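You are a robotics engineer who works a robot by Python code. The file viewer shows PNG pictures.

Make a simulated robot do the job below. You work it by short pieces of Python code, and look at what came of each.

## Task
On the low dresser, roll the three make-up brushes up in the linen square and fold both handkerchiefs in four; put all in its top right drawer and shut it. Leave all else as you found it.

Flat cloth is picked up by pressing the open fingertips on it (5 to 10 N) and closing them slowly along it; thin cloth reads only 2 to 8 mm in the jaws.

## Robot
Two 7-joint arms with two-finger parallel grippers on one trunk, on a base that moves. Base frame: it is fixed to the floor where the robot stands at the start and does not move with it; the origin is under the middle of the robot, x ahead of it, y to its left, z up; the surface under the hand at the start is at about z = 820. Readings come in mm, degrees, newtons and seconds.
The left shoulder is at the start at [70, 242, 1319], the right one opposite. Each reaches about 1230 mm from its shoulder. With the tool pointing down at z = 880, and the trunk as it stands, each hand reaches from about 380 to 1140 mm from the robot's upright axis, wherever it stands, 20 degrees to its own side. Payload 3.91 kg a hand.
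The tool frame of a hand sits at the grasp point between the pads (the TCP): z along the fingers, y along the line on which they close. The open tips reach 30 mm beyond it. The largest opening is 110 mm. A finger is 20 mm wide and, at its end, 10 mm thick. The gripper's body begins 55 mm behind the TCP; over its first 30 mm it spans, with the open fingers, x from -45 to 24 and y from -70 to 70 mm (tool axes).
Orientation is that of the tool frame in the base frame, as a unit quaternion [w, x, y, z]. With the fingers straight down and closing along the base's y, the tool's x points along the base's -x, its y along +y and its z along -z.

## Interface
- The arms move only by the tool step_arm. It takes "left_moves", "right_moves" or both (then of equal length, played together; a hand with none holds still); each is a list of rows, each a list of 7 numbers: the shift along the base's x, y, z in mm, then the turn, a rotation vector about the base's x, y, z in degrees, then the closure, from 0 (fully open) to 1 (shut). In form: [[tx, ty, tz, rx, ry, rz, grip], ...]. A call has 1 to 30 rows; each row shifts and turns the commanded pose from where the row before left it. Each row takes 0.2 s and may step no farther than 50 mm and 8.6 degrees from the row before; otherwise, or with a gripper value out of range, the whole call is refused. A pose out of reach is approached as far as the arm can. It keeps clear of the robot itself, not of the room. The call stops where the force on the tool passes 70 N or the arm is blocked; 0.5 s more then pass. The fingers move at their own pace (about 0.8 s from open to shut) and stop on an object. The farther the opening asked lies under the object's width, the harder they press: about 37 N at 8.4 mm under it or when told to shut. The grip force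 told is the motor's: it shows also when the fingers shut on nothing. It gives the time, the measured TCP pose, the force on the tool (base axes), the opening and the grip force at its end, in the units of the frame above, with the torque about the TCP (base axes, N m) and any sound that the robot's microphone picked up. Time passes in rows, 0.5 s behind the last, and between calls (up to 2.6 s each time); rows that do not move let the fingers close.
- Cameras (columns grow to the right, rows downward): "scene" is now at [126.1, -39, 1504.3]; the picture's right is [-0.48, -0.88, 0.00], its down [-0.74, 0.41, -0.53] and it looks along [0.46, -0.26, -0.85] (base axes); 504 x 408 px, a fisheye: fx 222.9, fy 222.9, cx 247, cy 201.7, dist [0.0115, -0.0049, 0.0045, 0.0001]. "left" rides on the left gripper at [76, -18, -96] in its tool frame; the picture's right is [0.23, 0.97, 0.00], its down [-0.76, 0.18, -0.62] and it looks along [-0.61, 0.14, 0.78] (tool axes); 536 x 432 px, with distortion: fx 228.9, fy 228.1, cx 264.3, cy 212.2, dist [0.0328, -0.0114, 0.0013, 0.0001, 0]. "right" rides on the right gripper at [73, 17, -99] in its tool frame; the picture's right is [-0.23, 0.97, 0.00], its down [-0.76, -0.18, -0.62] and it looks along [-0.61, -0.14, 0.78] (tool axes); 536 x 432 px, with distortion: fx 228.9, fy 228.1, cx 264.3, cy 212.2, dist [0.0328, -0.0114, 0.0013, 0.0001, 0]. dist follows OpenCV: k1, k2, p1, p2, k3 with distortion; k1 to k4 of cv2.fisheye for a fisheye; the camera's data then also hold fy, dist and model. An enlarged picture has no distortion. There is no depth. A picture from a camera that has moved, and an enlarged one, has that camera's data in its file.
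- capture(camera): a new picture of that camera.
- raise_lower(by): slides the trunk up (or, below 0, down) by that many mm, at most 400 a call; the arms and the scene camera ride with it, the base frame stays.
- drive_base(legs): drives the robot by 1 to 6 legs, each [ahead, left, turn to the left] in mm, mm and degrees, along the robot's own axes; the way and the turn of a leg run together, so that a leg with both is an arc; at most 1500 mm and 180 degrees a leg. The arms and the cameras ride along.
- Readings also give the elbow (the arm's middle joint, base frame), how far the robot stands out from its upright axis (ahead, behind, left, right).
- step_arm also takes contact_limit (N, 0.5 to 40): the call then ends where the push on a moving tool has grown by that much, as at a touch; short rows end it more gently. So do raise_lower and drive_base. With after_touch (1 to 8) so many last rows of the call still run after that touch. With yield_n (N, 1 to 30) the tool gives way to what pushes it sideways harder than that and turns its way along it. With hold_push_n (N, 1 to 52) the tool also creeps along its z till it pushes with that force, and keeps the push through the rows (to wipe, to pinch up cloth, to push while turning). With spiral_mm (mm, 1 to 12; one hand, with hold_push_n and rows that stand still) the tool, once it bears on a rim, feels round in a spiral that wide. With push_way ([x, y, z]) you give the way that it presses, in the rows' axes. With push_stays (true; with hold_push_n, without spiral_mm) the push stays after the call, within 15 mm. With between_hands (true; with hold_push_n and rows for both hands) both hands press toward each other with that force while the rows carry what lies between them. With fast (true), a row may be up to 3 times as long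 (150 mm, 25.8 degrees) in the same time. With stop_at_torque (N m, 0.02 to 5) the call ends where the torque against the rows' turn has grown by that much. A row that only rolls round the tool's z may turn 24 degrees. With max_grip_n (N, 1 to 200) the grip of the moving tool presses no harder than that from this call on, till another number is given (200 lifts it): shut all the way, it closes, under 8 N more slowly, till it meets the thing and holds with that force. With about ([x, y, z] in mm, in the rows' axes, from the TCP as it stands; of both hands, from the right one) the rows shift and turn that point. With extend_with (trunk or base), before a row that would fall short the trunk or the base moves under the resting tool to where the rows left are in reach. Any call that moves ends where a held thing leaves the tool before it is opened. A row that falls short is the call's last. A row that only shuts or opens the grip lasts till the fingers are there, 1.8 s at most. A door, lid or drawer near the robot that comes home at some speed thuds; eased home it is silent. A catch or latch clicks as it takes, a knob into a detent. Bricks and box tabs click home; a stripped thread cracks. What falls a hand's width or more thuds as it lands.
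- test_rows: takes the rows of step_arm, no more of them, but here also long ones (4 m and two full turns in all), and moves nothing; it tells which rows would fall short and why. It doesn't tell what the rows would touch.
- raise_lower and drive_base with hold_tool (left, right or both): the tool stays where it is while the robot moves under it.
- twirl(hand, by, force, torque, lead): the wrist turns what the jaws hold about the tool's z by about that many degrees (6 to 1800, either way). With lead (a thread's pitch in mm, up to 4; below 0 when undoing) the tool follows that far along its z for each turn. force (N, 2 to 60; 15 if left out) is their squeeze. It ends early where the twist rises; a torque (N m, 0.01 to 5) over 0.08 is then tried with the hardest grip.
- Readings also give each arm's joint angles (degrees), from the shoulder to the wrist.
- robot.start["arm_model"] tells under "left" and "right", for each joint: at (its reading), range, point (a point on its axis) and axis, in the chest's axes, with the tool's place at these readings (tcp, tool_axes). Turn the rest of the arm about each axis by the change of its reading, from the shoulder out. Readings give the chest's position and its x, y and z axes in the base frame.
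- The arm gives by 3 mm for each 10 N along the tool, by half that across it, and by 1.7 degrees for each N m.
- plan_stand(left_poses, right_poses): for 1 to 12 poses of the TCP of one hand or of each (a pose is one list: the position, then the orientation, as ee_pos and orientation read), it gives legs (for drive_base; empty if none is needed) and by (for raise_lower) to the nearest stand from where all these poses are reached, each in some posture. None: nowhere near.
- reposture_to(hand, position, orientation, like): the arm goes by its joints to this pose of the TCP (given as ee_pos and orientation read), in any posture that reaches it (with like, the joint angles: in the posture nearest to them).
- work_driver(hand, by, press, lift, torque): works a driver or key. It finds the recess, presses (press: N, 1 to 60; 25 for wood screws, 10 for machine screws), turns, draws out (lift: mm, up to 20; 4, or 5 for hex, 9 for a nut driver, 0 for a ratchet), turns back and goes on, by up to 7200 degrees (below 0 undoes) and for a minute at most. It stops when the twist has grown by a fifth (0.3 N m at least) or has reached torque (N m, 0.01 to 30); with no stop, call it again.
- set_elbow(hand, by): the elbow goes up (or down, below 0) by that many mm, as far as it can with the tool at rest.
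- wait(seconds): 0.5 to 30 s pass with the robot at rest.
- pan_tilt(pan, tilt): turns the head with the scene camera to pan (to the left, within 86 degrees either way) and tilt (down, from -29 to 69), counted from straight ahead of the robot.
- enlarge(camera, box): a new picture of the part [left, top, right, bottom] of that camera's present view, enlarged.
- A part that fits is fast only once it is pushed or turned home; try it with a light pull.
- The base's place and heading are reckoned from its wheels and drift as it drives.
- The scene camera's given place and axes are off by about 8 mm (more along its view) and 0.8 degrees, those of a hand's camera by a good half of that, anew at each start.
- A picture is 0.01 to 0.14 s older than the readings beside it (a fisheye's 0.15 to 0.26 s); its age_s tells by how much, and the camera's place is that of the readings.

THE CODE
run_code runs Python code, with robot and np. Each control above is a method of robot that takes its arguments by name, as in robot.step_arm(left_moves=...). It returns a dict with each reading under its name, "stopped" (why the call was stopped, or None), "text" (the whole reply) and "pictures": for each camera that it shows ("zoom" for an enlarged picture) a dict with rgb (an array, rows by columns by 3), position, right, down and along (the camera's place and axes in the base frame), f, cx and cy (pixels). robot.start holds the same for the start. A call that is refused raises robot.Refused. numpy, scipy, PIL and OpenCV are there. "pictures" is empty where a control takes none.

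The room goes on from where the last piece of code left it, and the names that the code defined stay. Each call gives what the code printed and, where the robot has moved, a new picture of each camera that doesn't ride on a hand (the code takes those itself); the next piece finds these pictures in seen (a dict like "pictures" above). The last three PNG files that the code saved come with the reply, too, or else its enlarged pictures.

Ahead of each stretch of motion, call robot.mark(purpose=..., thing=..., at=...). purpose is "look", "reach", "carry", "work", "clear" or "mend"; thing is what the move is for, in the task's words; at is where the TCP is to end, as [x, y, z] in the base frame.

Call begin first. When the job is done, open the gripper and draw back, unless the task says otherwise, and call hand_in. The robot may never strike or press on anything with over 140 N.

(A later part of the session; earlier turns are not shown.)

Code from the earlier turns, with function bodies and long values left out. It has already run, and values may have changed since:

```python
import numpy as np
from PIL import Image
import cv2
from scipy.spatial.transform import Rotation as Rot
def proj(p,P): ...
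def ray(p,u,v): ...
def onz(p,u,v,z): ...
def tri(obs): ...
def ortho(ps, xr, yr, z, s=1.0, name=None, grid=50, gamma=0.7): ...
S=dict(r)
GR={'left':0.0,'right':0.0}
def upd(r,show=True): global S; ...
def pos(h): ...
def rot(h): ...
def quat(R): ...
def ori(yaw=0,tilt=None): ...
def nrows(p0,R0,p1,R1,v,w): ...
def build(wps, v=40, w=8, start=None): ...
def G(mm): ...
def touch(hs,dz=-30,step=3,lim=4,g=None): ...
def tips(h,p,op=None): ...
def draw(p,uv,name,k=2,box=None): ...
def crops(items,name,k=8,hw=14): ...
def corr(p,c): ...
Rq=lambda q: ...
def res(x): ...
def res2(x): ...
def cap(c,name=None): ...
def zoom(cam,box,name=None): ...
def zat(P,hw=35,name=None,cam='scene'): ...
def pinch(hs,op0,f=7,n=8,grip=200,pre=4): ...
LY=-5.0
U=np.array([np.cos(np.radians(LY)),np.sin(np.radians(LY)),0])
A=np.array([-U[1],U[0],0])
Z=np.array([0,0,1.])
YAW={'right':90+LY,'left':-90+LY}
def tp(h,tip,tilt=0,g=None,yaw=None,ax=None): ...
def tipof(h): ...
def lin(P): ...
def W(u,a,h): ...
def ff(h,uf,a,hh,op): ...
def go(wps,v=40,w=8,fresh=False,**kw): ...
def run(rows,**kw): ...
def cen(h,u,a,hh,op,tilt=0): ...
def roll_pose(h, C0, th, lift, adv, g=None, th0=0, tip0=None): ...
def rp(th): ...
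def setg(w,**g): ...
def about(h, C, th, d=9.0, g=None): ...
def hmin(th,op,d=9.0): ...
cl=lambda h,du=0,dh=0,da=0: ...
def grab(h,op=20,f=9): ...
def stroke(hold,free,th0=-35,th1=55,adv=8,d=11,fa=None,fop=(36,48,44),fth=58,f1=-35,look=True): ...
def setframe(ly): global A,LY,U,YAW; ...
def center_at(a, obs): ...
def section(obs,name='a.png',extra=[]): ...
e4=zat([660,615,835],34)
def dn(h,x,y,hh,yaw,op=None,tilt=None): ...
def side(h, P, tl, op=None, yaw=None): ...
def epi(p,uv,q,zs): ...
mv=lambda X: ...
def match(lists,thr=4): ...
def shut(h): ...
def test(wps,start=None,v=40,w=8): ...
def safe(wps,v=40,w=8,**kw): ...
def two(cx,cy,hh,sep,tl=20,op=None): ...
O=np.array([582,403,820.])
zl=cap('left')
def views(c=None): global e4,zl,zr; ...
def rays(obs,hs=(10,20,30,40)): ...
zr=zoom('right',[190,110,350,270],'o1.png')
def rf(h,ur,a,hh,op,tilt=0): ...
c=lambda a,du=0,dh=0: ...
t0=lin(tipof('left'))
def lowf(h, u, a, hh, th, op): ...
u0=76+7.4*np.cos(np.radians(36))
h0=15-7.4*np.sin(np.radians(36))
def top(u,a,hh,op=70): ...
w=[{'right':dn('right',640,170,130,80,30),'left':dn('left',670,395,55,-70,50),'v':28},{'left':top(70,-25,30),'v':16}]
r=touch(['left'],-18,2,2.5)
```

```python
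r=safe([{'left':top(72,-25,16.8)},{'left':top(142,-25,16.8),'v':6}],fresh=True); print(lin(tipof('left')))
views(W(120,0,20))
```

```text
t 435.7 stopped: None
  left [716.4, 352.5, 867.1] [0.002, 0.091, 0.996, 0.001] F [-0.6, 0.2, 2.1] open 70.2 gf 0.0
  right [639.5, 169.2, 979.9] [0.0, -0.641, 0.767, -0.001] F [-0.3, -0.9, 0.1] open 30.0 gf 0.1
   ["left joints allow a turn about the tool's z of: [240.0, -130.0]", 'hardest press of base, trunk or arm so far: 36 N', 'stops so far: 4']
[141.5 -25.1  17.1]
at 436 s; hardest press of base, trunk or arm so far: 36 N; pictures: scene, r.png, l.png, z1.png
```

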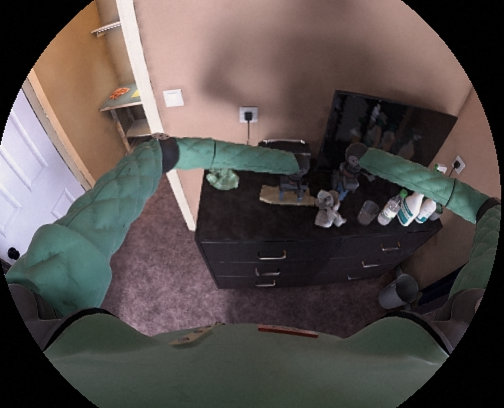

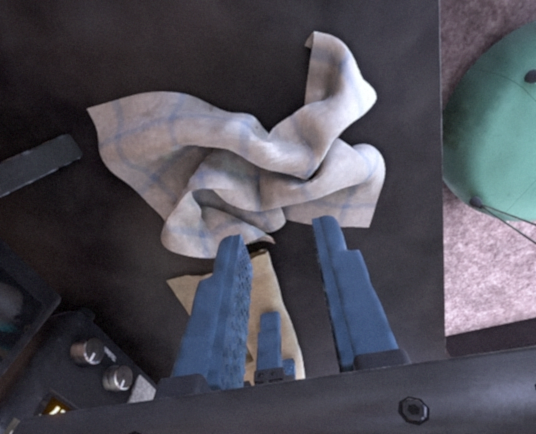

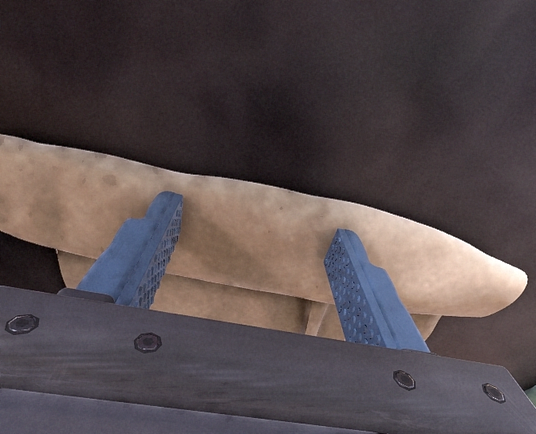

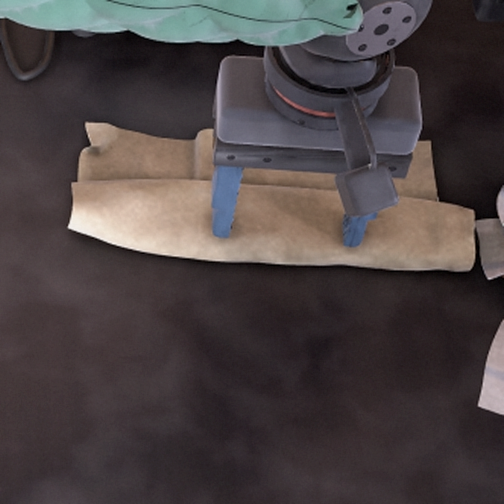

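```python
a=ortho([e4],(640,860),(220,520),832,s=3,name='o1.png',grid=20)
for uv in[(69,228),(160,255),(300,263),(400,268),(473,268),(73,183),(160,179),(300,186),(440,202)]: print(uv,lin(onz(e4,*uv,831)))
print('tail',[lin(onz(e4,*uv,821)) for uv in[(86,123),(200,130),(431,142)]],'head',lin(onz(zl,420,263,837)))
```

```text
(69, 228) [135.5 111.5  11. ]
(160, 255) [119.5  53.8  11. ]
(300, 263) [121.4 -32.8  11. ]
(400, 268) [123.2 -94.2  11. ]
(473, 268) [ 127.4 -139.1   11. ]
(73, 183) [172.3 111.1  11. ]
(160, 179) [180.9  55.4  11. ]
(300, 186) [183.3 -34.4  11. ]
(440, 202) [ 178.3 -122.9   11. ]
tail [array([233.4, 105.6,   1. ]), array([234.2,  29.2,   1. ]), array([ 237.7, -124. ,    1. ])] head [141.6  58.8  17. ]
at 436 s; hardest press of base, trunk or arm so far: 36 N; pictures: o1.png
```

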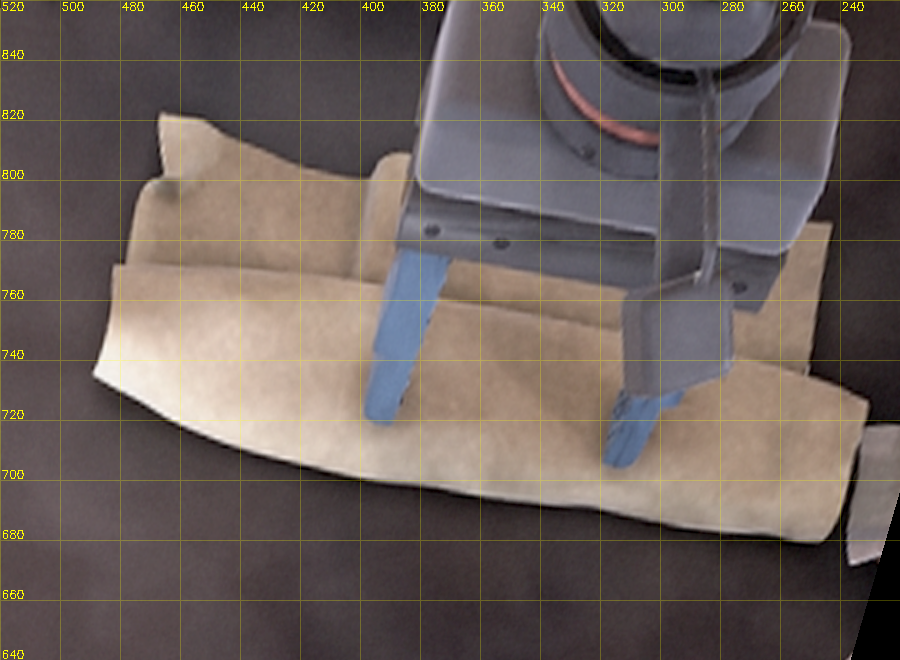

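```python
w=[{'left':top(140,-20,34,66),'v':9},{'left':tp('left',W(95,70,75),-10,G(50),yaw=-60),'right':dn('right',680,230,100,79.5,70),'v':28},
   {'left':tp('left',W(60,70,75),-30,G(46)),'right':cen('right',150,-45,34,76),'v':28},{'right':cen('right',150,-45,3.2,76),'v':8}]
r=safe(w,show=False)
r=go([{'right':cen('right',151,-45,3.2,56),'n':2},{'right':cen('right',152,-45,3.2,24),'n':4},{'right':(None,None,None),'n':1}],max_grip_n=10)
views(W(140,0,20))
```

```text
t 449.2 stopped: None
  left [638.1, 463.1, 921.1] [0.198, 0.742, 0.619, 0.164] F [-0.1, 0.0, -0.5] open 45.2 gf 0.1
  right [722.8, 330.2, 853.3] [0.002, -0.638, 0.77, 0.0] F [-0.2, -0.3, 0.9] open 26.9 gf 8.4
   ["right joints allow a turn about the tool's z of: [260.0, -140.0]", 'hardest press of base, trunk or arm so far: 36 N', 'stops so far: 4']
at 449 s; hardest press of base, trunk or arm so far: 36 N; pictures: scene, r.png, l.png, z1.png
```

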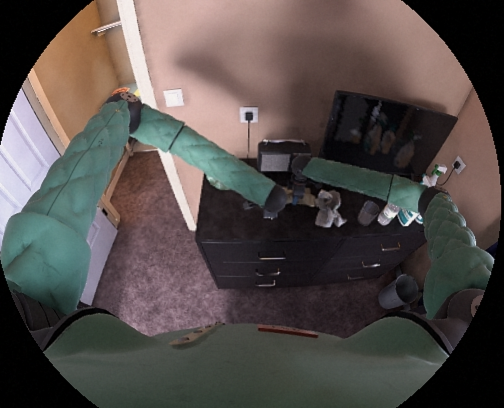

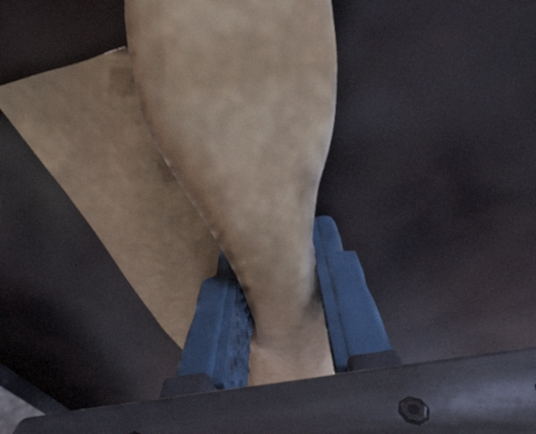

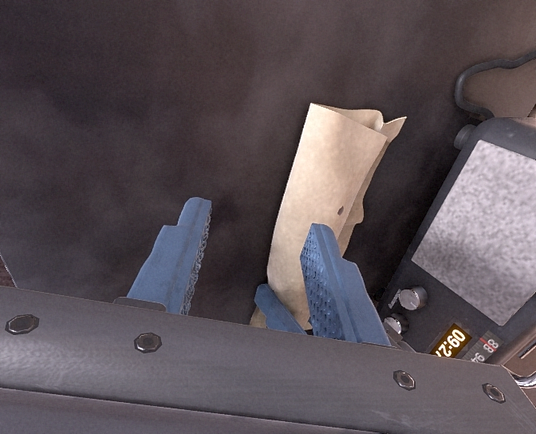

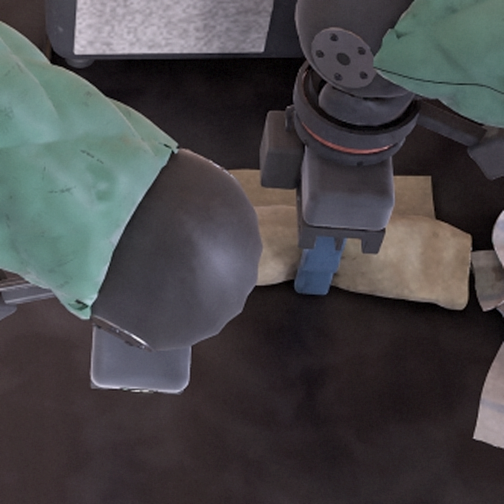

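```python
HC=37.0; wps=[]
for th in(5,14,26,38,48,55):
    s=th/55; hh=max(8.5+(HC-8.5)*s**0.8,hmin(th,28,5.3)); u=152-80*s**0.9
    wps.append({'right':about('right',(u,-45,hh),th,5.3),'left':about('left',(72-20*np.sin(np.pi*s),70-30*s**2,HC+12*(1-s)),-33-2*s,-36,50)})
wps.append({'left':about('left',(72,10,HC),-35,-36,50)})
r=safe(wps,w=4.5,v=9,fresh=True); views(W(80,0,25))
draw(zl,proj(zl,np.array([W(72+s*0.574,a,HC-s*0.819) for a in(-30,10,50) for s in(-21,21)])),'l.png',1)
```

```text
t 453.4 stopped: None
  left [617.7, 406.9, 910.9] [0.232, 0.733, 0.61, 0.191] F [0.0, 0.1, -0.4] open 49.9 gf 0.1
  right [664.7, 342.4, 870.9] [-0.296, -0.568, 0.68, 0.356] F [0.1, -1.0, -0.2] open 26.9 gf 8.6
   ["left joints allow a turn about the tool's z of: [220.0, -230.0]", "right joints allow a turn about the tool's z of: [230.0, -120.0]", 'hardest press of base, trunk or arm so far: 36 N', 'stops so far: 4']
at 453 s; hardest press of base, trunk or arm so far: 36 N; pictures: scene, r.png, z1.png, l.png
```

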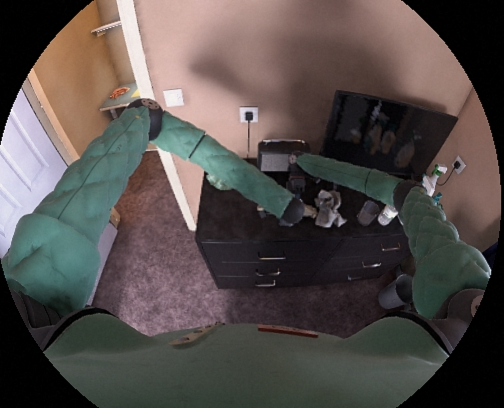

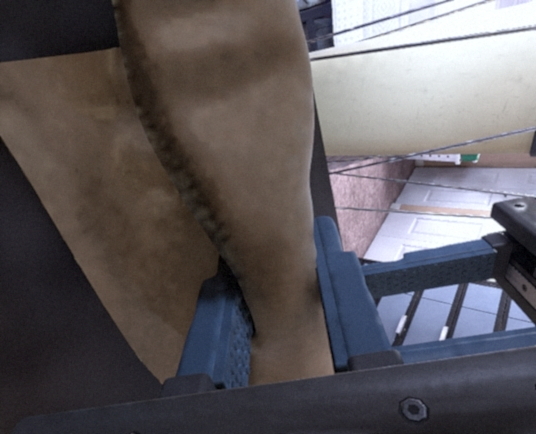

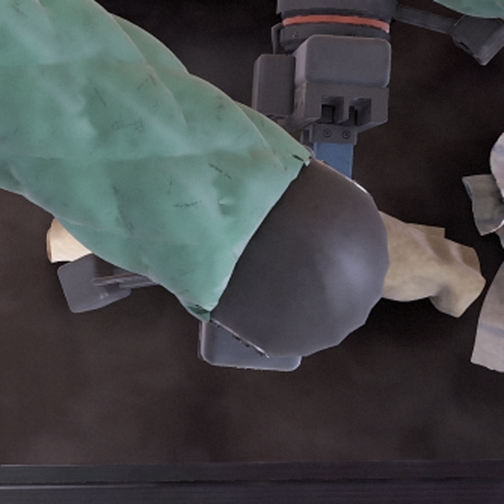

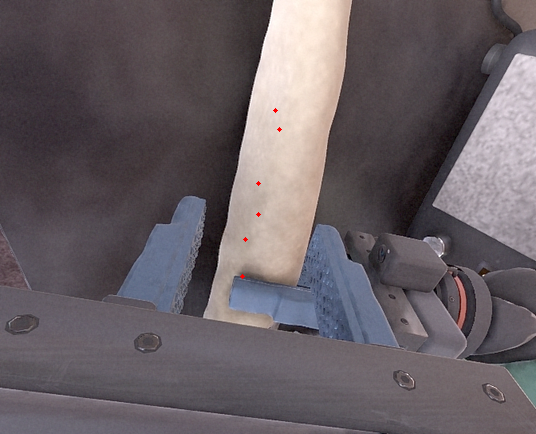

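```python
r=safe([{'left':about('left',(72+5.7,6,HC+4),-35,-20,54),'v':9},{'left':about('left',(72+5.7,6,HC+4),-35,20,54),'v':9},{'left':about('left',(72+4,6,HC+2.8),-35,20,28),'n':4}],show=False)
views(W(80,0,25)); print(S['left_opening'],S['left_gripper_force'],S['right_opening'],S['right_gripper_force'],S['left_force'])
```

```text
28.5 5.3 26.9 8.5 [-1.0, 1.5, 0.2]
at 458 s; hardest press of base, trunk or arm so far: 36 N; pictures: scene, r.png, l.png, z1.png
```

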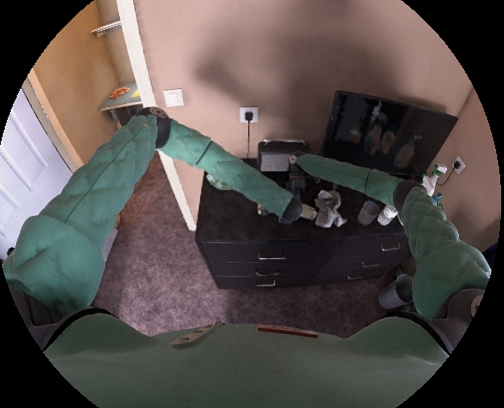

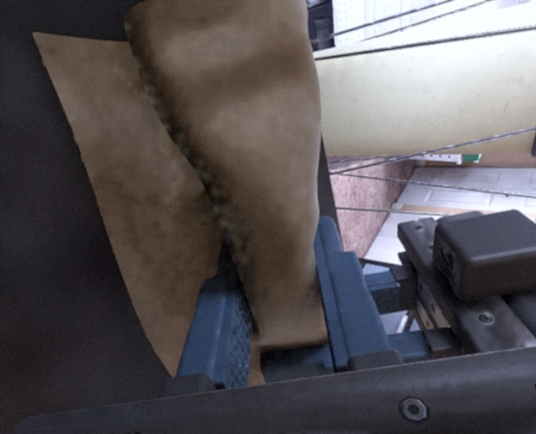

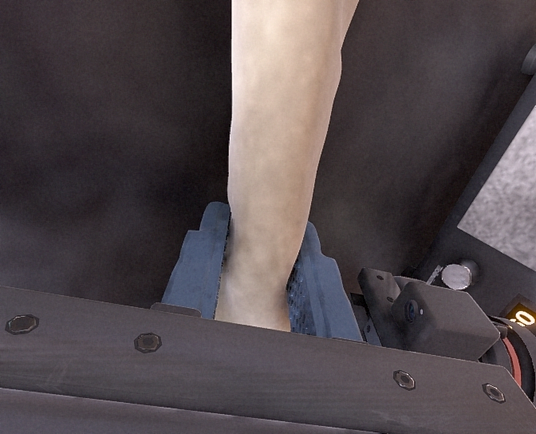

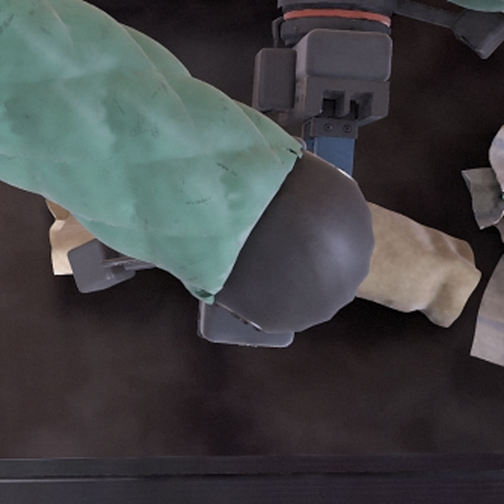

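```python
c=lambda a,du=0,dh=0:(72+du,a,HC+dh)
r=go([{'left':(None,None,G(10)),'right':about('right',c(-45,0,1),55,5,46),'n':4},{'left':(None,None,None),'right':about('right',c(-45,0,1),55,4,52),'n':2}])
if not r['stopped']: r=safe([{'right':about('right',c(-50,0,1),52,-26,58),'v':10},{'right':about('right',c(-105,0,10),30,-52,66),'v':22}])
views(W(80,0,25))
```

```text
t 467.3 stopped: None
  left [651.9, 396.3, 867.4] [0.232, 0.734, 0.609, 0.194] F [0.0, 0.3, -0.8] open 16.0 gf 10.1
  right [665.0, 342.6, 872.5] [-0.296, -0.568, 0.681, 0.355] F [0.2, -1.1, 0.5] open 51.9 gf 0.3
   ["left joints allow a turn about the tool's z of: [220.0, -230.0]", "right joints allow a turn about the tool's z of: [230.0, -120.0]", 'hardest press of base, trunk or arm so far: 36 N', 'stops so far: 4']
t 469.7 stopped: None
  left [652.5, 396.4, 867.1] [0.233, 0.733, 0.609, 0.193] F [-0.1, 0.0, -0.4] open 16.0 gf 9.9
  right [674.0, 280.1, 937.9] [-0.167, -0.619, 0.742, 0.196] F [0.3, -1.1, 0.4] open 67.1 gf 0.0
   ["right joints allow a turn about the tool's z of: [210.0, -130.0]", 'hardest press of base, trunk or arm so far: 36 N', 'stops so far: 4']
at 470 s; hardest press of base, trunk or arm so far: 36 N; pictures: scene, r.png, l.png, z1.png
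```

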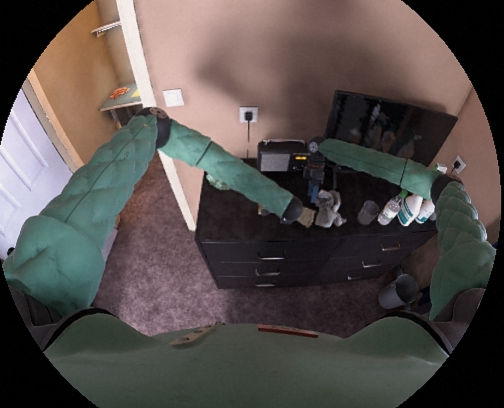

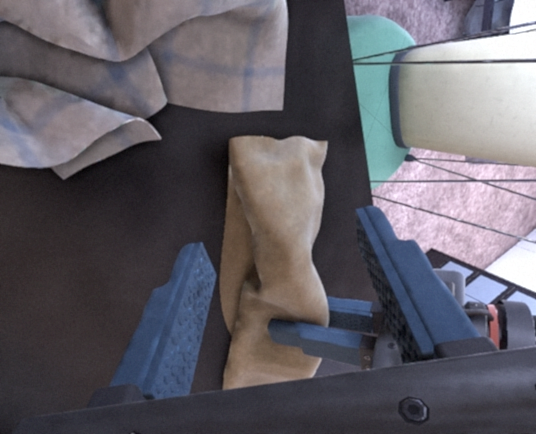

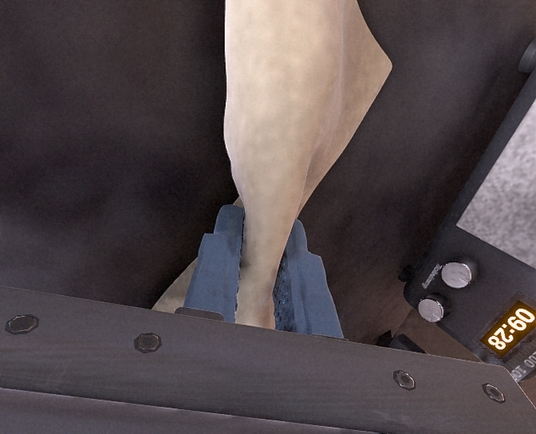

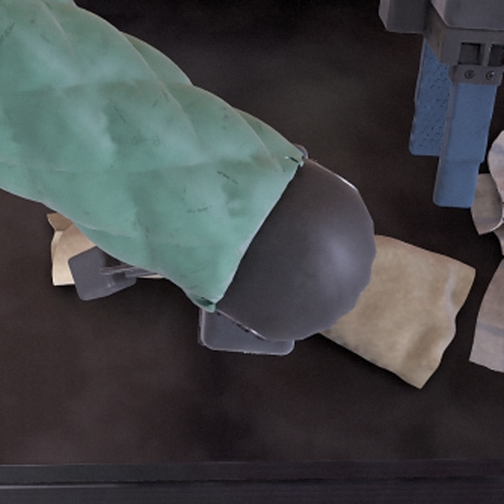

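```python
for n,ob in dict(rear=[(zr,327,141),(e4,420,388)],front=[(zr,230,139),(e4,475,267)]).items():
    X,e=tri(ob); print(n,lin(X),np.array(e))
print(lin(tipof('left')),lin(onz(zl,392,66,821)))
cap('left','l.png'); zr=zoom('right',[200,100,340,310],'r.png')
```

```text
rear [   6.9 -105.     8. ] [1.9 1.9]
front [  83.6 -137.1   26.4] [0.2 0.2]
[87.8  6.3 22.6] [168.2  77.4   1. ]
at 470 s; hardest press of base, trunk or arm so far: 36 N; pictures: l.png, r.png
```

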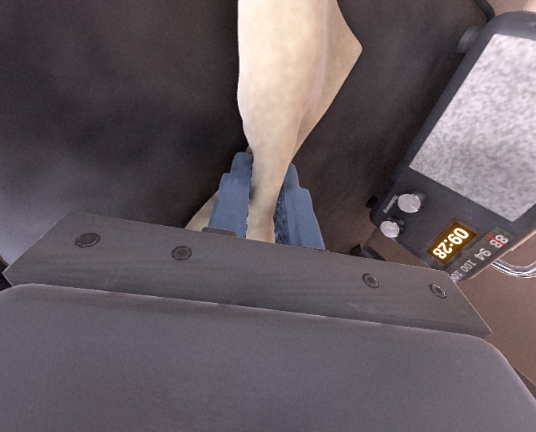

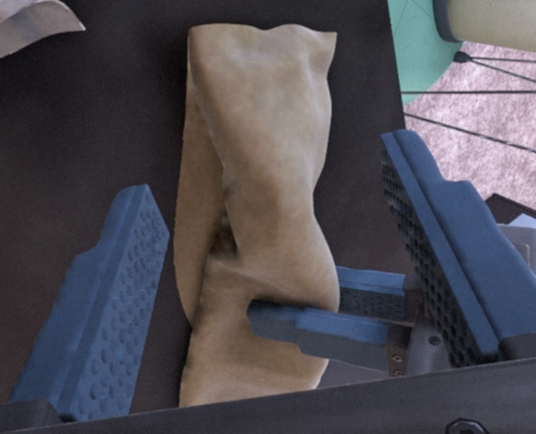

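```python
import inspect
views(W(70,-20,15))
for h in('left','right'): print(h,pos(h),lin(tipof(h)),S[h+'_opening'],GR[h],S[h+'_joints'] if h+'_joints' in S else None)
print([k for k in S])
```

```text
left [652.5 396.4 867.1] [87.8  6.3 22.6] 16.0 0.9090909090909091 None
right [674.  280.1 937.9] [  97.9 -104.3   91.9] 67.1 0.4 None
['stopped', 'text', 't', 'left_ee_pos', 'left_orientation', 'left_force', 'left_wrist_torque', 'left_opening', 'left_gripper_force', 'left_joint angles', 'left_elbow', 'right_ee_pos', 'right_orientation', 'right_force', 'right_wrist_torque', 'right_opening', 'right_gripper_force', 'right_joint angles', 'right_elbow', "right joints allow a turn about the tool's z of", 'trunk travel left (down, up)', 'robot x, y, heading', 'stands out', 'chest position', 'chest axes', 'head pan, tilt', 'hardest press of base, trunk or arm so far', 'stops so far', 'pictures']
at 470 s; hardest press of base, trunk or arm so far: 36 N; pictures: r.png, l.png, z1.png
```

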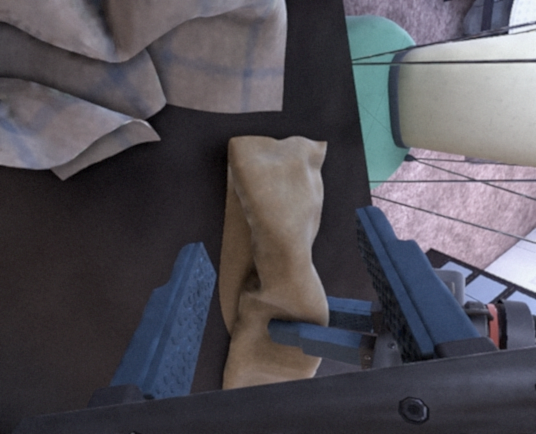

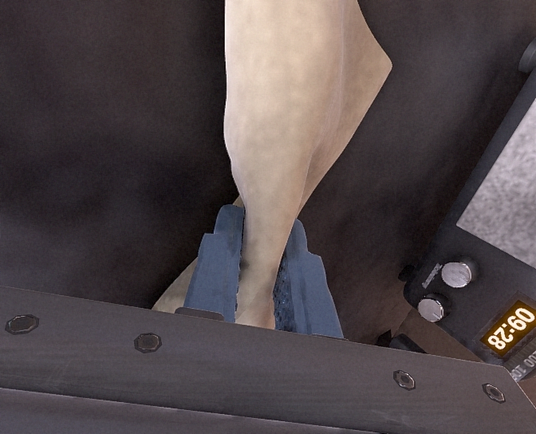

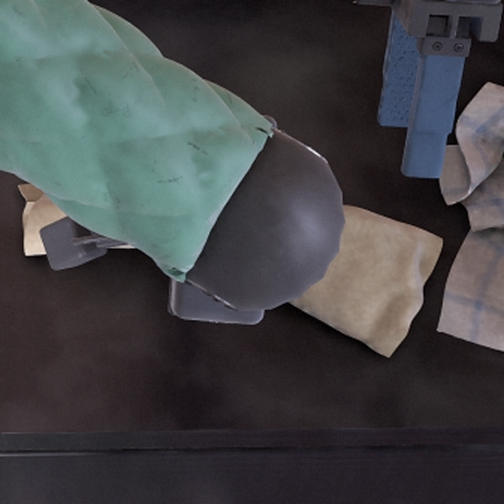

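```python
pr=cap('right','r0.png'); pl=cap('left','l0.png')
zr2=zoom('right',[205,100,315,320],'r.png')
```

```text
at 470 s; hardest press of base, trunk or arm so far: 36 N; pictures: r0.png, l0.png, r.png
```

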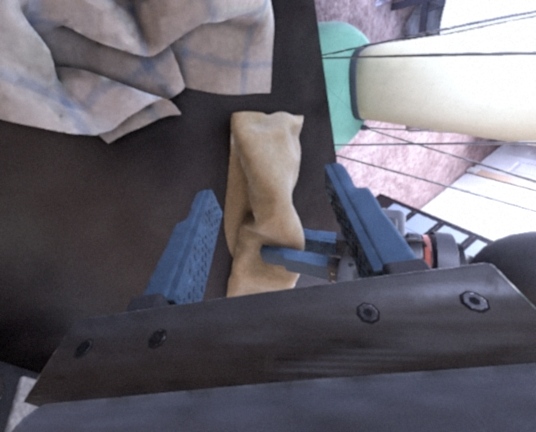

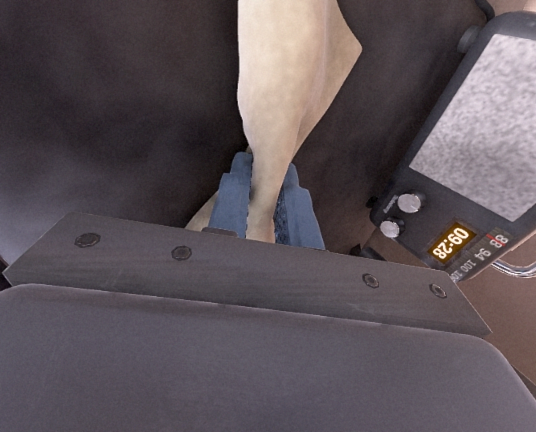

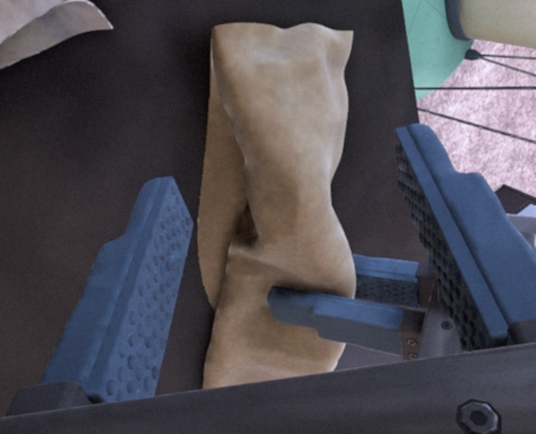

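```python
from scipy import ndimage as ndi
def gray(p): return cv2.cvtColor(np.ascontiguousarray(p['rgb']),cv2.COLOR_RGB2GRAY).astype(np.float32)
def sweep(pa,pb,ur,ar,hs,s=1.0,win=13):
    us=np.arange(ur[1],ur[0],-1/s); As=np.arange(ar[1],ar[0],-1/s); UU,AA=np.meshgrid(us,As,indexing='ij')
    ga,gb=[np.log(cv2.GaussianBlur(gray(p),(0,0),1.2)+10) for p in(pa,pb)]; C=[]
    for hh in hs:
        P=O+UU[...,None]*U+AA[...,None]*A+Z*hh; I=[]
        for p,g in((pa,ga),(pb,gb)):
            uv=np.nan_to_num(proj(p,P),nan=-100).astype(np.float32); im=cv2.remap(g,uv[...,0],uv[...,1],cv2.INTER_LINEAR)
            I.append(im-cv2.GaussianBlur(im,(0,0),5*s))
        f=lambda x:cv2.GaussianBlur(x,(0,0),win*s/2.5)
        C.append(f(I[0]*I[1])/np.sqrt(f(I[0]**2)*f(I[1]**2)+1e-12))
    C=np.array(C); return us,As,np.array(hs)[C.argmax(0)],C.max(0)
es=zat(W(55,-70,20),22,'z1.png')
us,As,H,Cm=sweep(es,zr2,(-10,130),(-150,10),np.arange(0,70,1.5),1.5,14)
for u in range(110,0,-10):
    i=np.argmin(abs(us-u)); print('%4d'%u,' '.join(('%3d'%H[i,j] if Cm[i,j]>0.6 else '  .') for j in [np.argmin(abs(As-a)) for a in range(-10,-145,-10)]))
print('    ',' '.join('%3d'%-a for a in range(-10,-145,-10)))
```

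```text
110   .   .   .   .   .   .   .   .  22  24  25   .   .   .
 100   .   .   .   .   .   .   .   .  24  24  25  25  25   .
  90  57  54   .   .   .   .   .   .   .  24  25  25  25   .
  80  60   .   .   .   .   .   .   .   .   .  25  25  25   .
  70   .   .   .   .   .   .   .   .   .   .   .  25   .   .
  60   .   .   .   .   .   .   .   .   .   .  19  22   .   .
  50   .   .   .   .   .   .   .   .   .   .  19   .   .   .
  40   .   .   .   .  18  16  16   .   .   .  21   .   .   .
  30   .   .   .   .  18  16  15  13  10   .  22   .   .   .
  20   .   .   .  18  18  16  15   .   9   9  10   .   .   .
  10   .   .   .   .  16  16  15   .   9   9   .   .   .   .
      10  20  30  40  50  60  70  80  90 100 110 120 130 140
at 470 s; hardest press of base, trunk or arm so far: 36 N; pictures: z1.png
```

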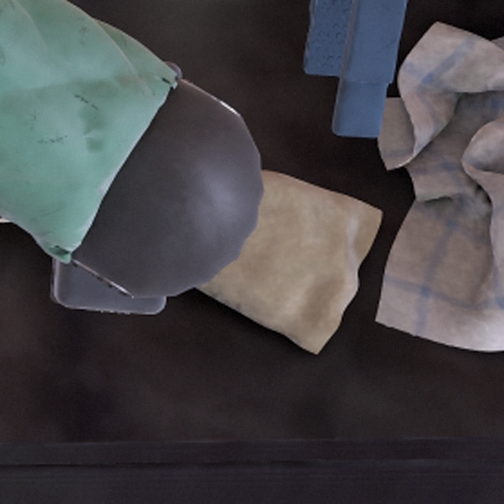

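```python
def lortho(p,ur,ar,hh,s=2.0,enh=False):
    us=np.arange(ur[1],ur[0],-1/s); As=np.arange(ar[1],ar[0],-1/s); UU,AA=np.meshgrid(us,As,indexing='ij')
    P=O+UU[...,None]*U+AA[...,None]*A+Z*hh; uv=np.nan_to_num(proj(p,P),nan=-100).astype(np.float32)
    im=cv2.remap(np.ascontiguousarray(p['rgb']),uv[...,0],uv[...,1],cv2.INTER_CUBIC)
    if enh:
        lab=cv2.cvtColor(im,cv2.COLOR_RGB2LAB); lab[...,0]=cv2.createCLAHE(3.0,(4,4)).apply(lab[...,0]); im=cv2.cvtColor(lab,cv2.COLOR_LAB2RGB)
    ov=im.copy()
    for u in range(int(np.ceil(ur[0]/20))*20,ur[1],20): r_=int((ur[1]-u)*s); cv2.line(ov,(0,r_),(im.shape[1],r_),(255,255,0),1)
    for a in range(int(np.ceil(ar[0]/20))*20,ar[1],20): c_=int((ar[1]-a)*s); cv2.line(ov,(c_,0),(c_,im.shape[0]),(255,255,0),1)
    im=cv2.addWeighted(ov,0.15,im,0.85,0)
    for u in range(int(np.ceil(ur[0]/20))*20,ur[1],20): cv2.putText(im,str(u),(1,int((ur[1]-u)*s)-1),0,0.35,(255,255,0),1)
    for a in range(int(np.ceil(ar[0]/20))*20,ar[1],20): cv2.putText(im,str(a),(int((ar[1]-a)*s)+1,10),0,0.35,(255,255,0),1)
    return im
ims=[lortho(p,(-20,200),(-160,170),15,2.0,True) for p in(pl,pr,e4)]
Image.fromarray(np.vstack(ims)).save('a.png')
for p in(pl,pr,e4): print(lin(p['position']).round())
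```

```text
[ -0.  73. 121.]
[ 146. -179.  204.]
[-475.  109.  801.]
at 470 s; hardest press of base, trunk or arm so far: 36 N; pictures: a.png
```

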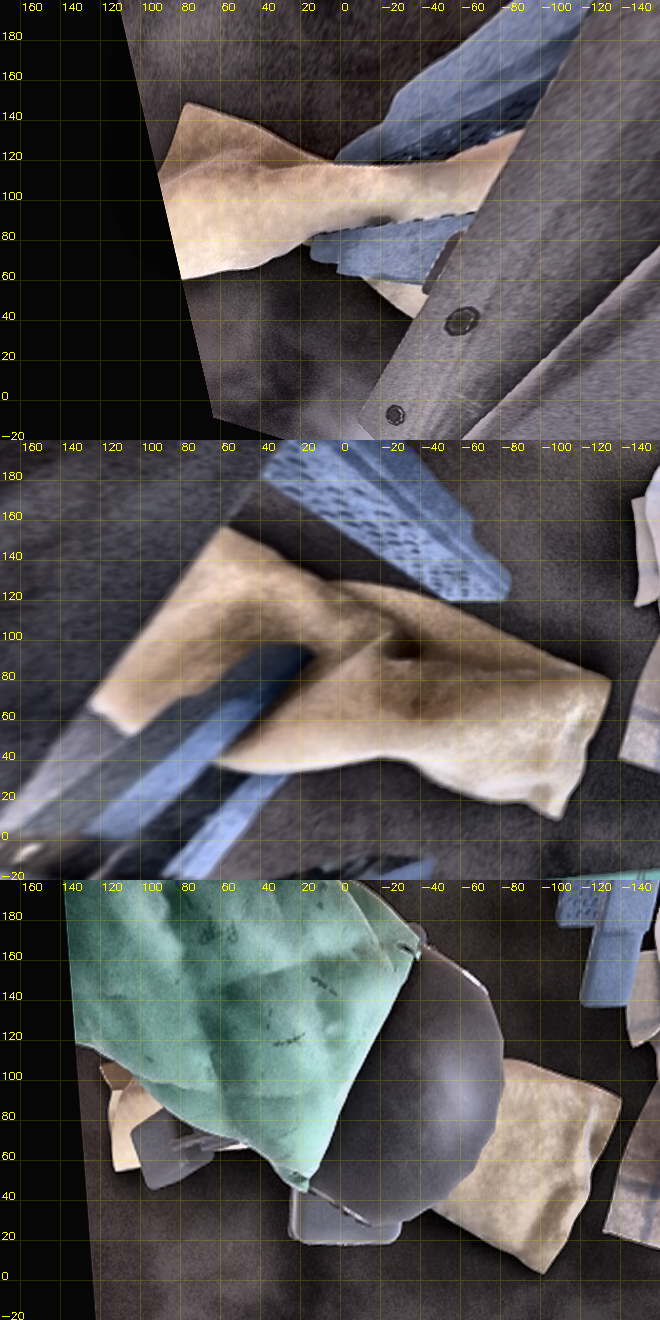

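```python
import linecache
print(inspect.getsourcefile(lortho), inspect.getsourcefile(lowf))
ks=[k for k in linecache.cache if not k.endswith('.py') or 'site-packages' not in k and 'lib/python' not in k]
print(len(ks), ks[-30:])
```

```text
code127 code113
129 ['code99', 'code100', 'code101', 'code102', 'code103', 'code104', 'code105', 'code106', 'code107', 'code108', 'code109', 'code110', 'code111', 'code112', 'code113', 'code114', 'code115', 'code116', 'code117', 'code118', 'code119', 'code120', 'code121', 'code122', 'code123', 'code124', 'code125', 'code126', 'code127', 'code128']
at 470 s; hardest press of base, trunk or arm so far: 36 N; pictures: none, as the robot has not moved
```

```python
def lt(h,u,a,hh,op=None,tilt=0,lean=0,dyaw=0):
    R=Rot.from_rotvec(np.radians(A*tilt))*ori(YAW[h]+dyaw)*Rot.from_euler('y',-lean,degrees=True)
    return (W(u,a,hh)-R.apply([0,0,30.]),R,None if op is None else G(op))
robot.mark(purpose='mend',thing='linen square with the make-up brushes',at=list(lt('right',57,-62,7,100,0,20)[0]))
w=[{'right':lt('right',60,-78,52,102,4,20),'v':18},{'right':lt('right',57,-64,20,102,0,20),'v':14}]
r=safe(w,show=False)
if not r['stopped']: r=go([{'right':lt('right',57,-62,6.5,102,0,20),'v':4}],contact_limit=4)
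views(W(70,-20,15)); print(lin(tipof('right')))
```

```text
t 474.0 stopped: None
  left [651.9, 396.2, 867.3] [0.233, 0.733, 0.609, 0.193] F [0.0, 0.1, -0.4] open 16.0 gf 9.5
  right [624.5, 322.8, 854.3] [0.131, -0.63, 0.757, 0.11] F [0.1, -1.0, 0.4] open 102.2 gf 0.1
   ["right joints allow a turn about the tool's z of: [210.0, -140.0]", 'hardest press of base, trunk or arm so far: 36 N', 'stops so far: 4']
[ 56.4 -61.    6.1]
at 474 s; hardest press of base, trunk or arm so far: 36 N; pictures: scene, r.png, l.png, z1.png
```

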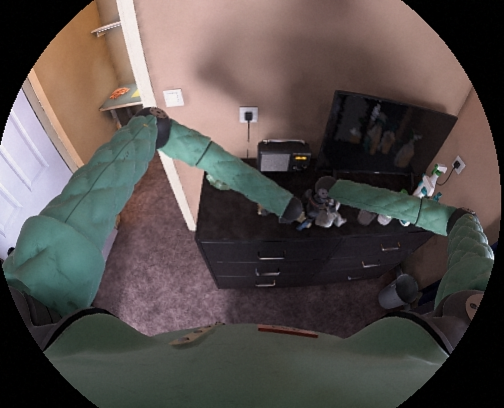

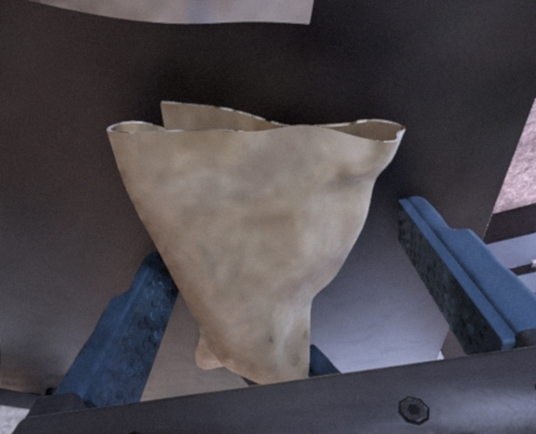

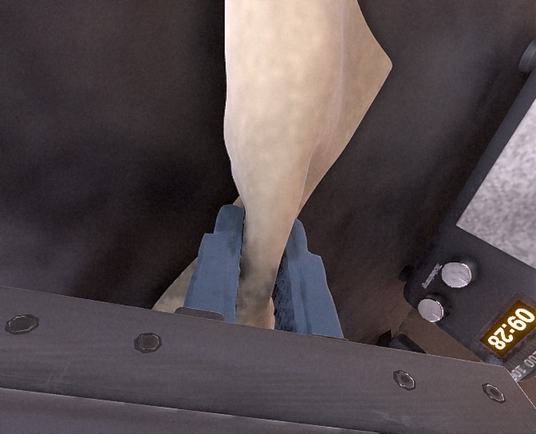

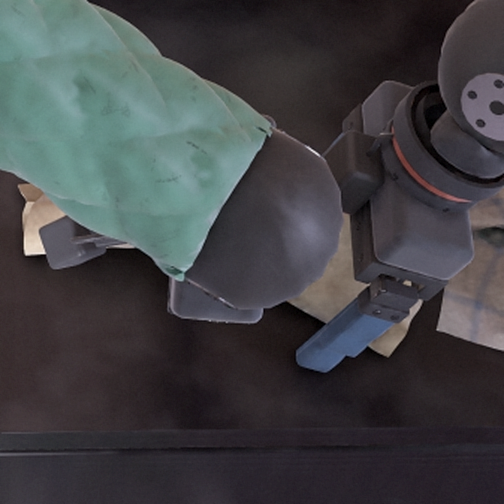

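```python
robot.mark(purpose='work',thing='linen square with the make-up brushes',at=list(lt('right',85,-62,6.5,44,0,20)[0]))
r=go([{'right':lt('right',70,-62,6.5,76,0,20),'n':4},{'right':lt('right',85,-63,6.5,44,0,20),'n':5}],max_grip_n=10)
views(W(90,-20,15)); print(lin(tipof('right')))
```

```text
t 476.5 stopped: None
  left [651.8, 396.2, 867.5] [0.233, 0.733, 0.609, 0.193] F [-0.1, 0.1, -0.4] open 16.0 gf 9.9
  right [652.0, 316.2, 854.3] [0.133, -0.631, 0.756, 0.111] F [0.2, -1.1, 0.1] open 66.7 gf 0.0
   ["right joints allow a turn about the tool's z of: [220.0, -130.0]", 'hardest press of base, trunk or arm so far: 36 N', 'stops so far: 4']
[ 84.6 -62.4   6.1]
at 477 s; hardest press of base, trunk or arm so far: 36 N; pictures: scene, r.png, l.png, z1.png
```

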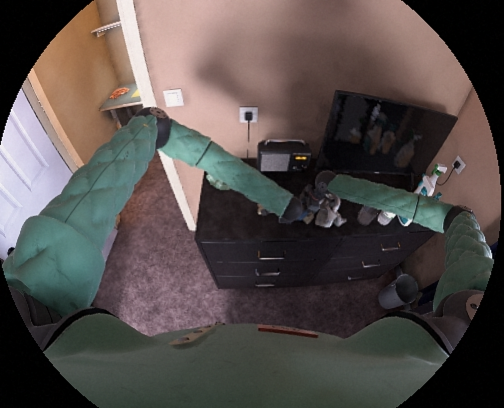

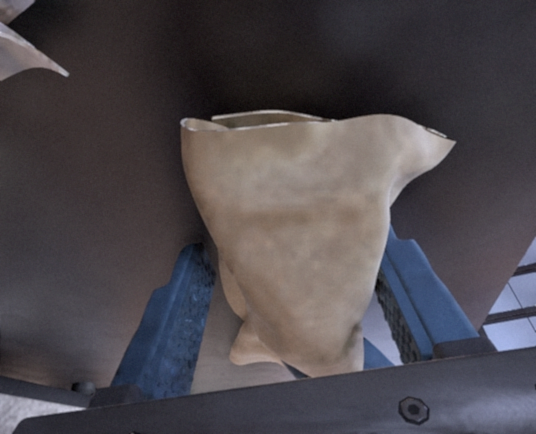

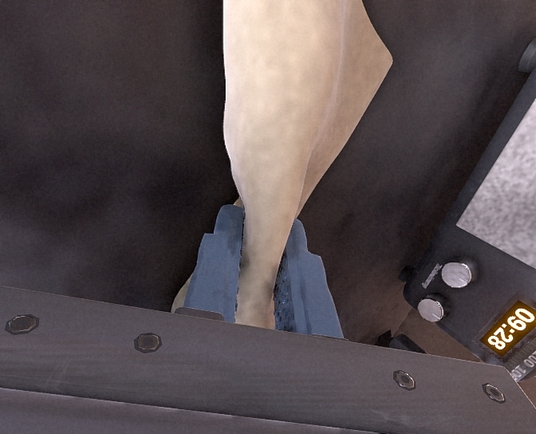

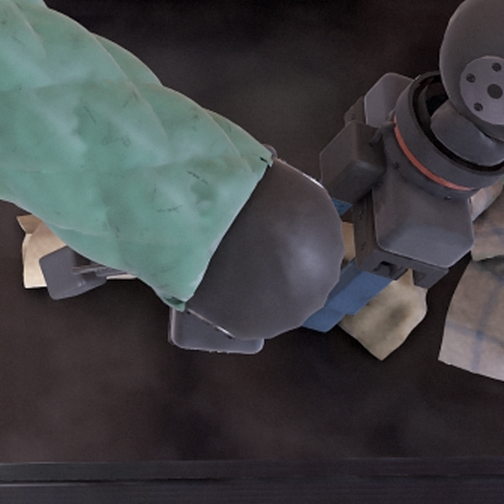

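```python
r=go([{'right':lt('right',87,-63,6.5,40,0,20),'n':4}])
views(W(90,-20,15)); print(lin(tipof('right')))
```

```text
t 479.8 stopped: None
  left [652.2, 396.2, 867.3] [0.232, 0.732, 0.61, 0.194] F [1.0, 0.2, -0.3] open 16.0 gf 10.0
  right [654.6, 316.0, 855.0] [0.136, -0.631, 0.756, 0.11] F [-0.9, -0.8, -0.1] open 40.2 gf 0.8
   ["right joints allow a turn about the tool's z of: [220.0, -130.0]", 'hardest press of base, trunk or arm so far: 36 N', 'stops so far: 4']
[ 87.4 -62.    6.8]
at 480 s; hardest press of base, trunk or arm so far: 36 N; pictures: scene, r.png, l.png, z1.png
```

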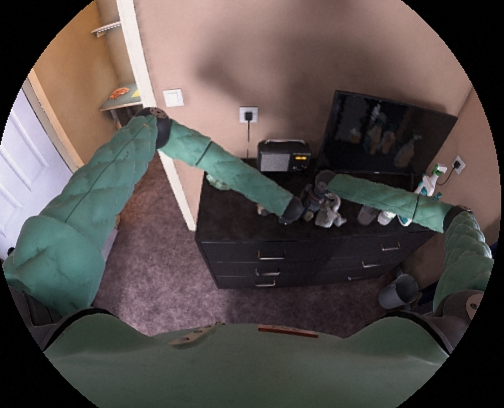

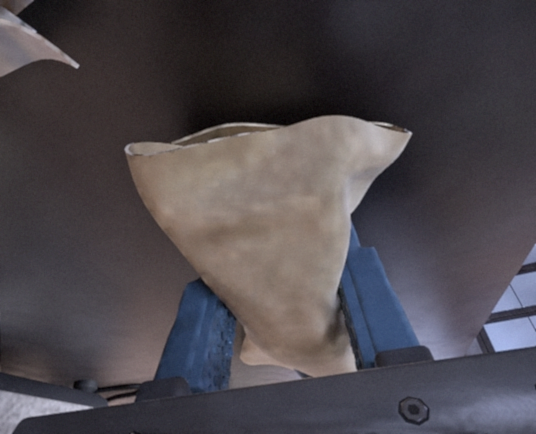

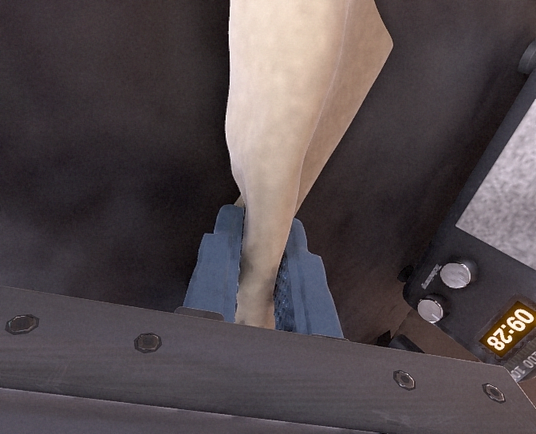

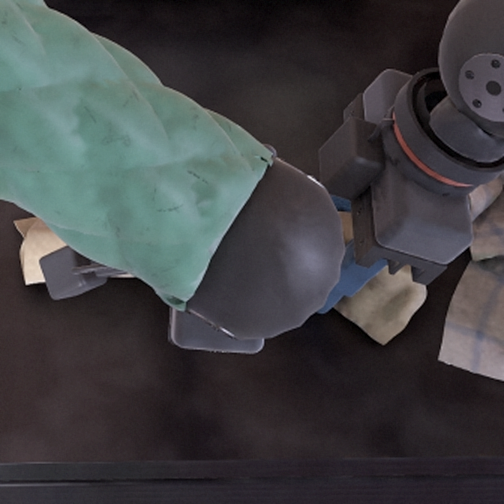

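```python
w=[]
for th,ur,op in[(-24,90,34),(-12,94,28),(0,96,24)]:
    w.append({'left':about('left',(96,6,9),th,-16),'right':lt('right',ur,-63,6.5,op,0,20),'n':3})
r=safe(w,show=False)
r=go([{'right':(None,None,G(8)),'n':4},{'right':(None,None,None),'n':3}],max_grip_n=10)
views(W(96,-20,15)); print(lin(tipof('right')),lin(tipof('left')))
```

```text
t 484.2 stopped: None
  left [677.4, 391.7, 873.9] [0.001, 0.769, 0.639, -0.003] F [0.5, 0.0, -0.5] open 16.0 gf 9.9
  right [663.6, 314.5, 854.8] [0.132, -0.631, 0.757, 0.112] F [-0.2, -0.8, 0.7] open 16.0 gf 8.2
   ["right joints allow a turn about the tool's z of: [220.0, -130.0]", 'hardest press of base, trunk or arm so far: 36 N', 'stops so far: 4']
[ 96.2 -61.9   6.6] [95.8  6.1 23.9]
at 484 s; hardest press of base, trunk or arm so far: 36 N; pictures: scene, r.png, l.png, z1.png
```

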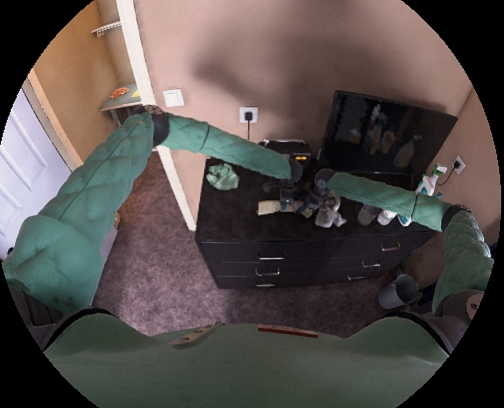

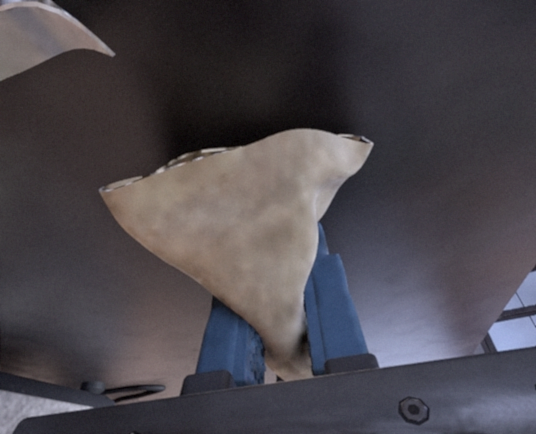

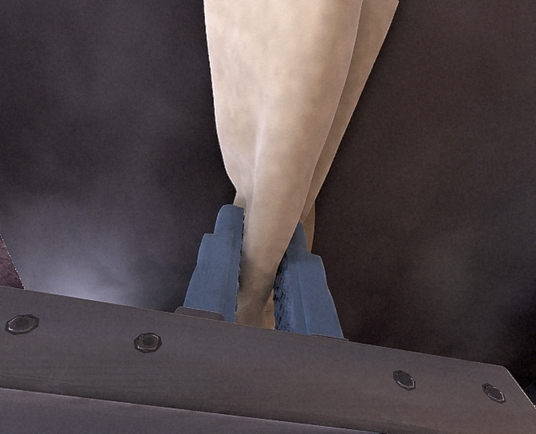

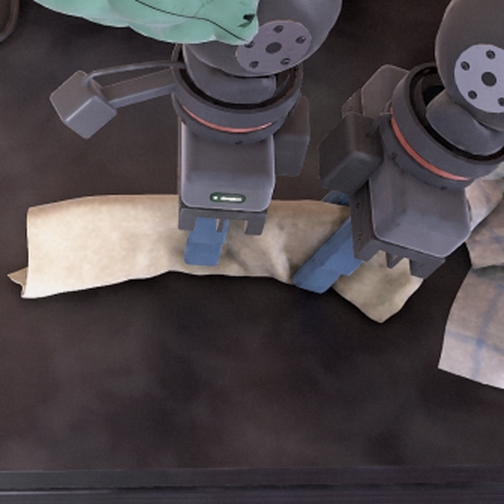

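```python
def ab2(h,C,th,d,lean=0,op=None):
    t=np.radians(th); return lt(h,C[0]-d*np.sin(t),C[1],C[2]-d*np.cos(t),op,th,lean)
w=[]
for th in(10,22,34,44,50):
    s=th/50; hp=max(9+11*s**0.8,18*np.sin(np.radians(th))+(3.4+2.5)*np.cos(np.radians(th))+2.5); u=96-18*s
    w.append({'left':ab2('left',(u,6,hp),th,-15),'right':ab2('right',(u,-62.5,hp),th,2.5,20)})
for h in('left','right'):
    p,R,_=w[-1][h]; print(h,'cam',lin(p+R.apply([75,-18 if h=='left' else 17,-97])).round(),'body',min(lin(p+R.apply([x,y,-55]))[2] for x in(-45,24) for y in(-70,70)))
r=safe(w,w=5,v=9); views(W(90,-10,15))
```

```text
left cam [175.  81. 125.] body 30.736896823617712
right cam [ 137. -176.   92.] body 10.916791133496076
t 487.1 stopped: None
  left [693.4, 389.2, 868.1] [-0.324, 0.696, 0.58, -0.273] F [-0.3, 0.5, 0.2] open 16.0 gf 10.0
  right [665.4, 314.8, 856.8] [-0.143, -0.515, 0.733, 0.42] F [1.0, -1.7, 0.0] open 16.0 gf 7.6
   ["left joints allow a turn about the tool's z of: [120.0, -140.0]", "right joints allow a turn about the tool's z of: [160.0, -120.0]", 'hardest press of base, trunk or arm so far: 36 N', 'stops so far: 4']
at 487 s; hardest press of base, trunk or arm so far: 36 N; pictures: scene, r.png, l.png, z1.png
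```

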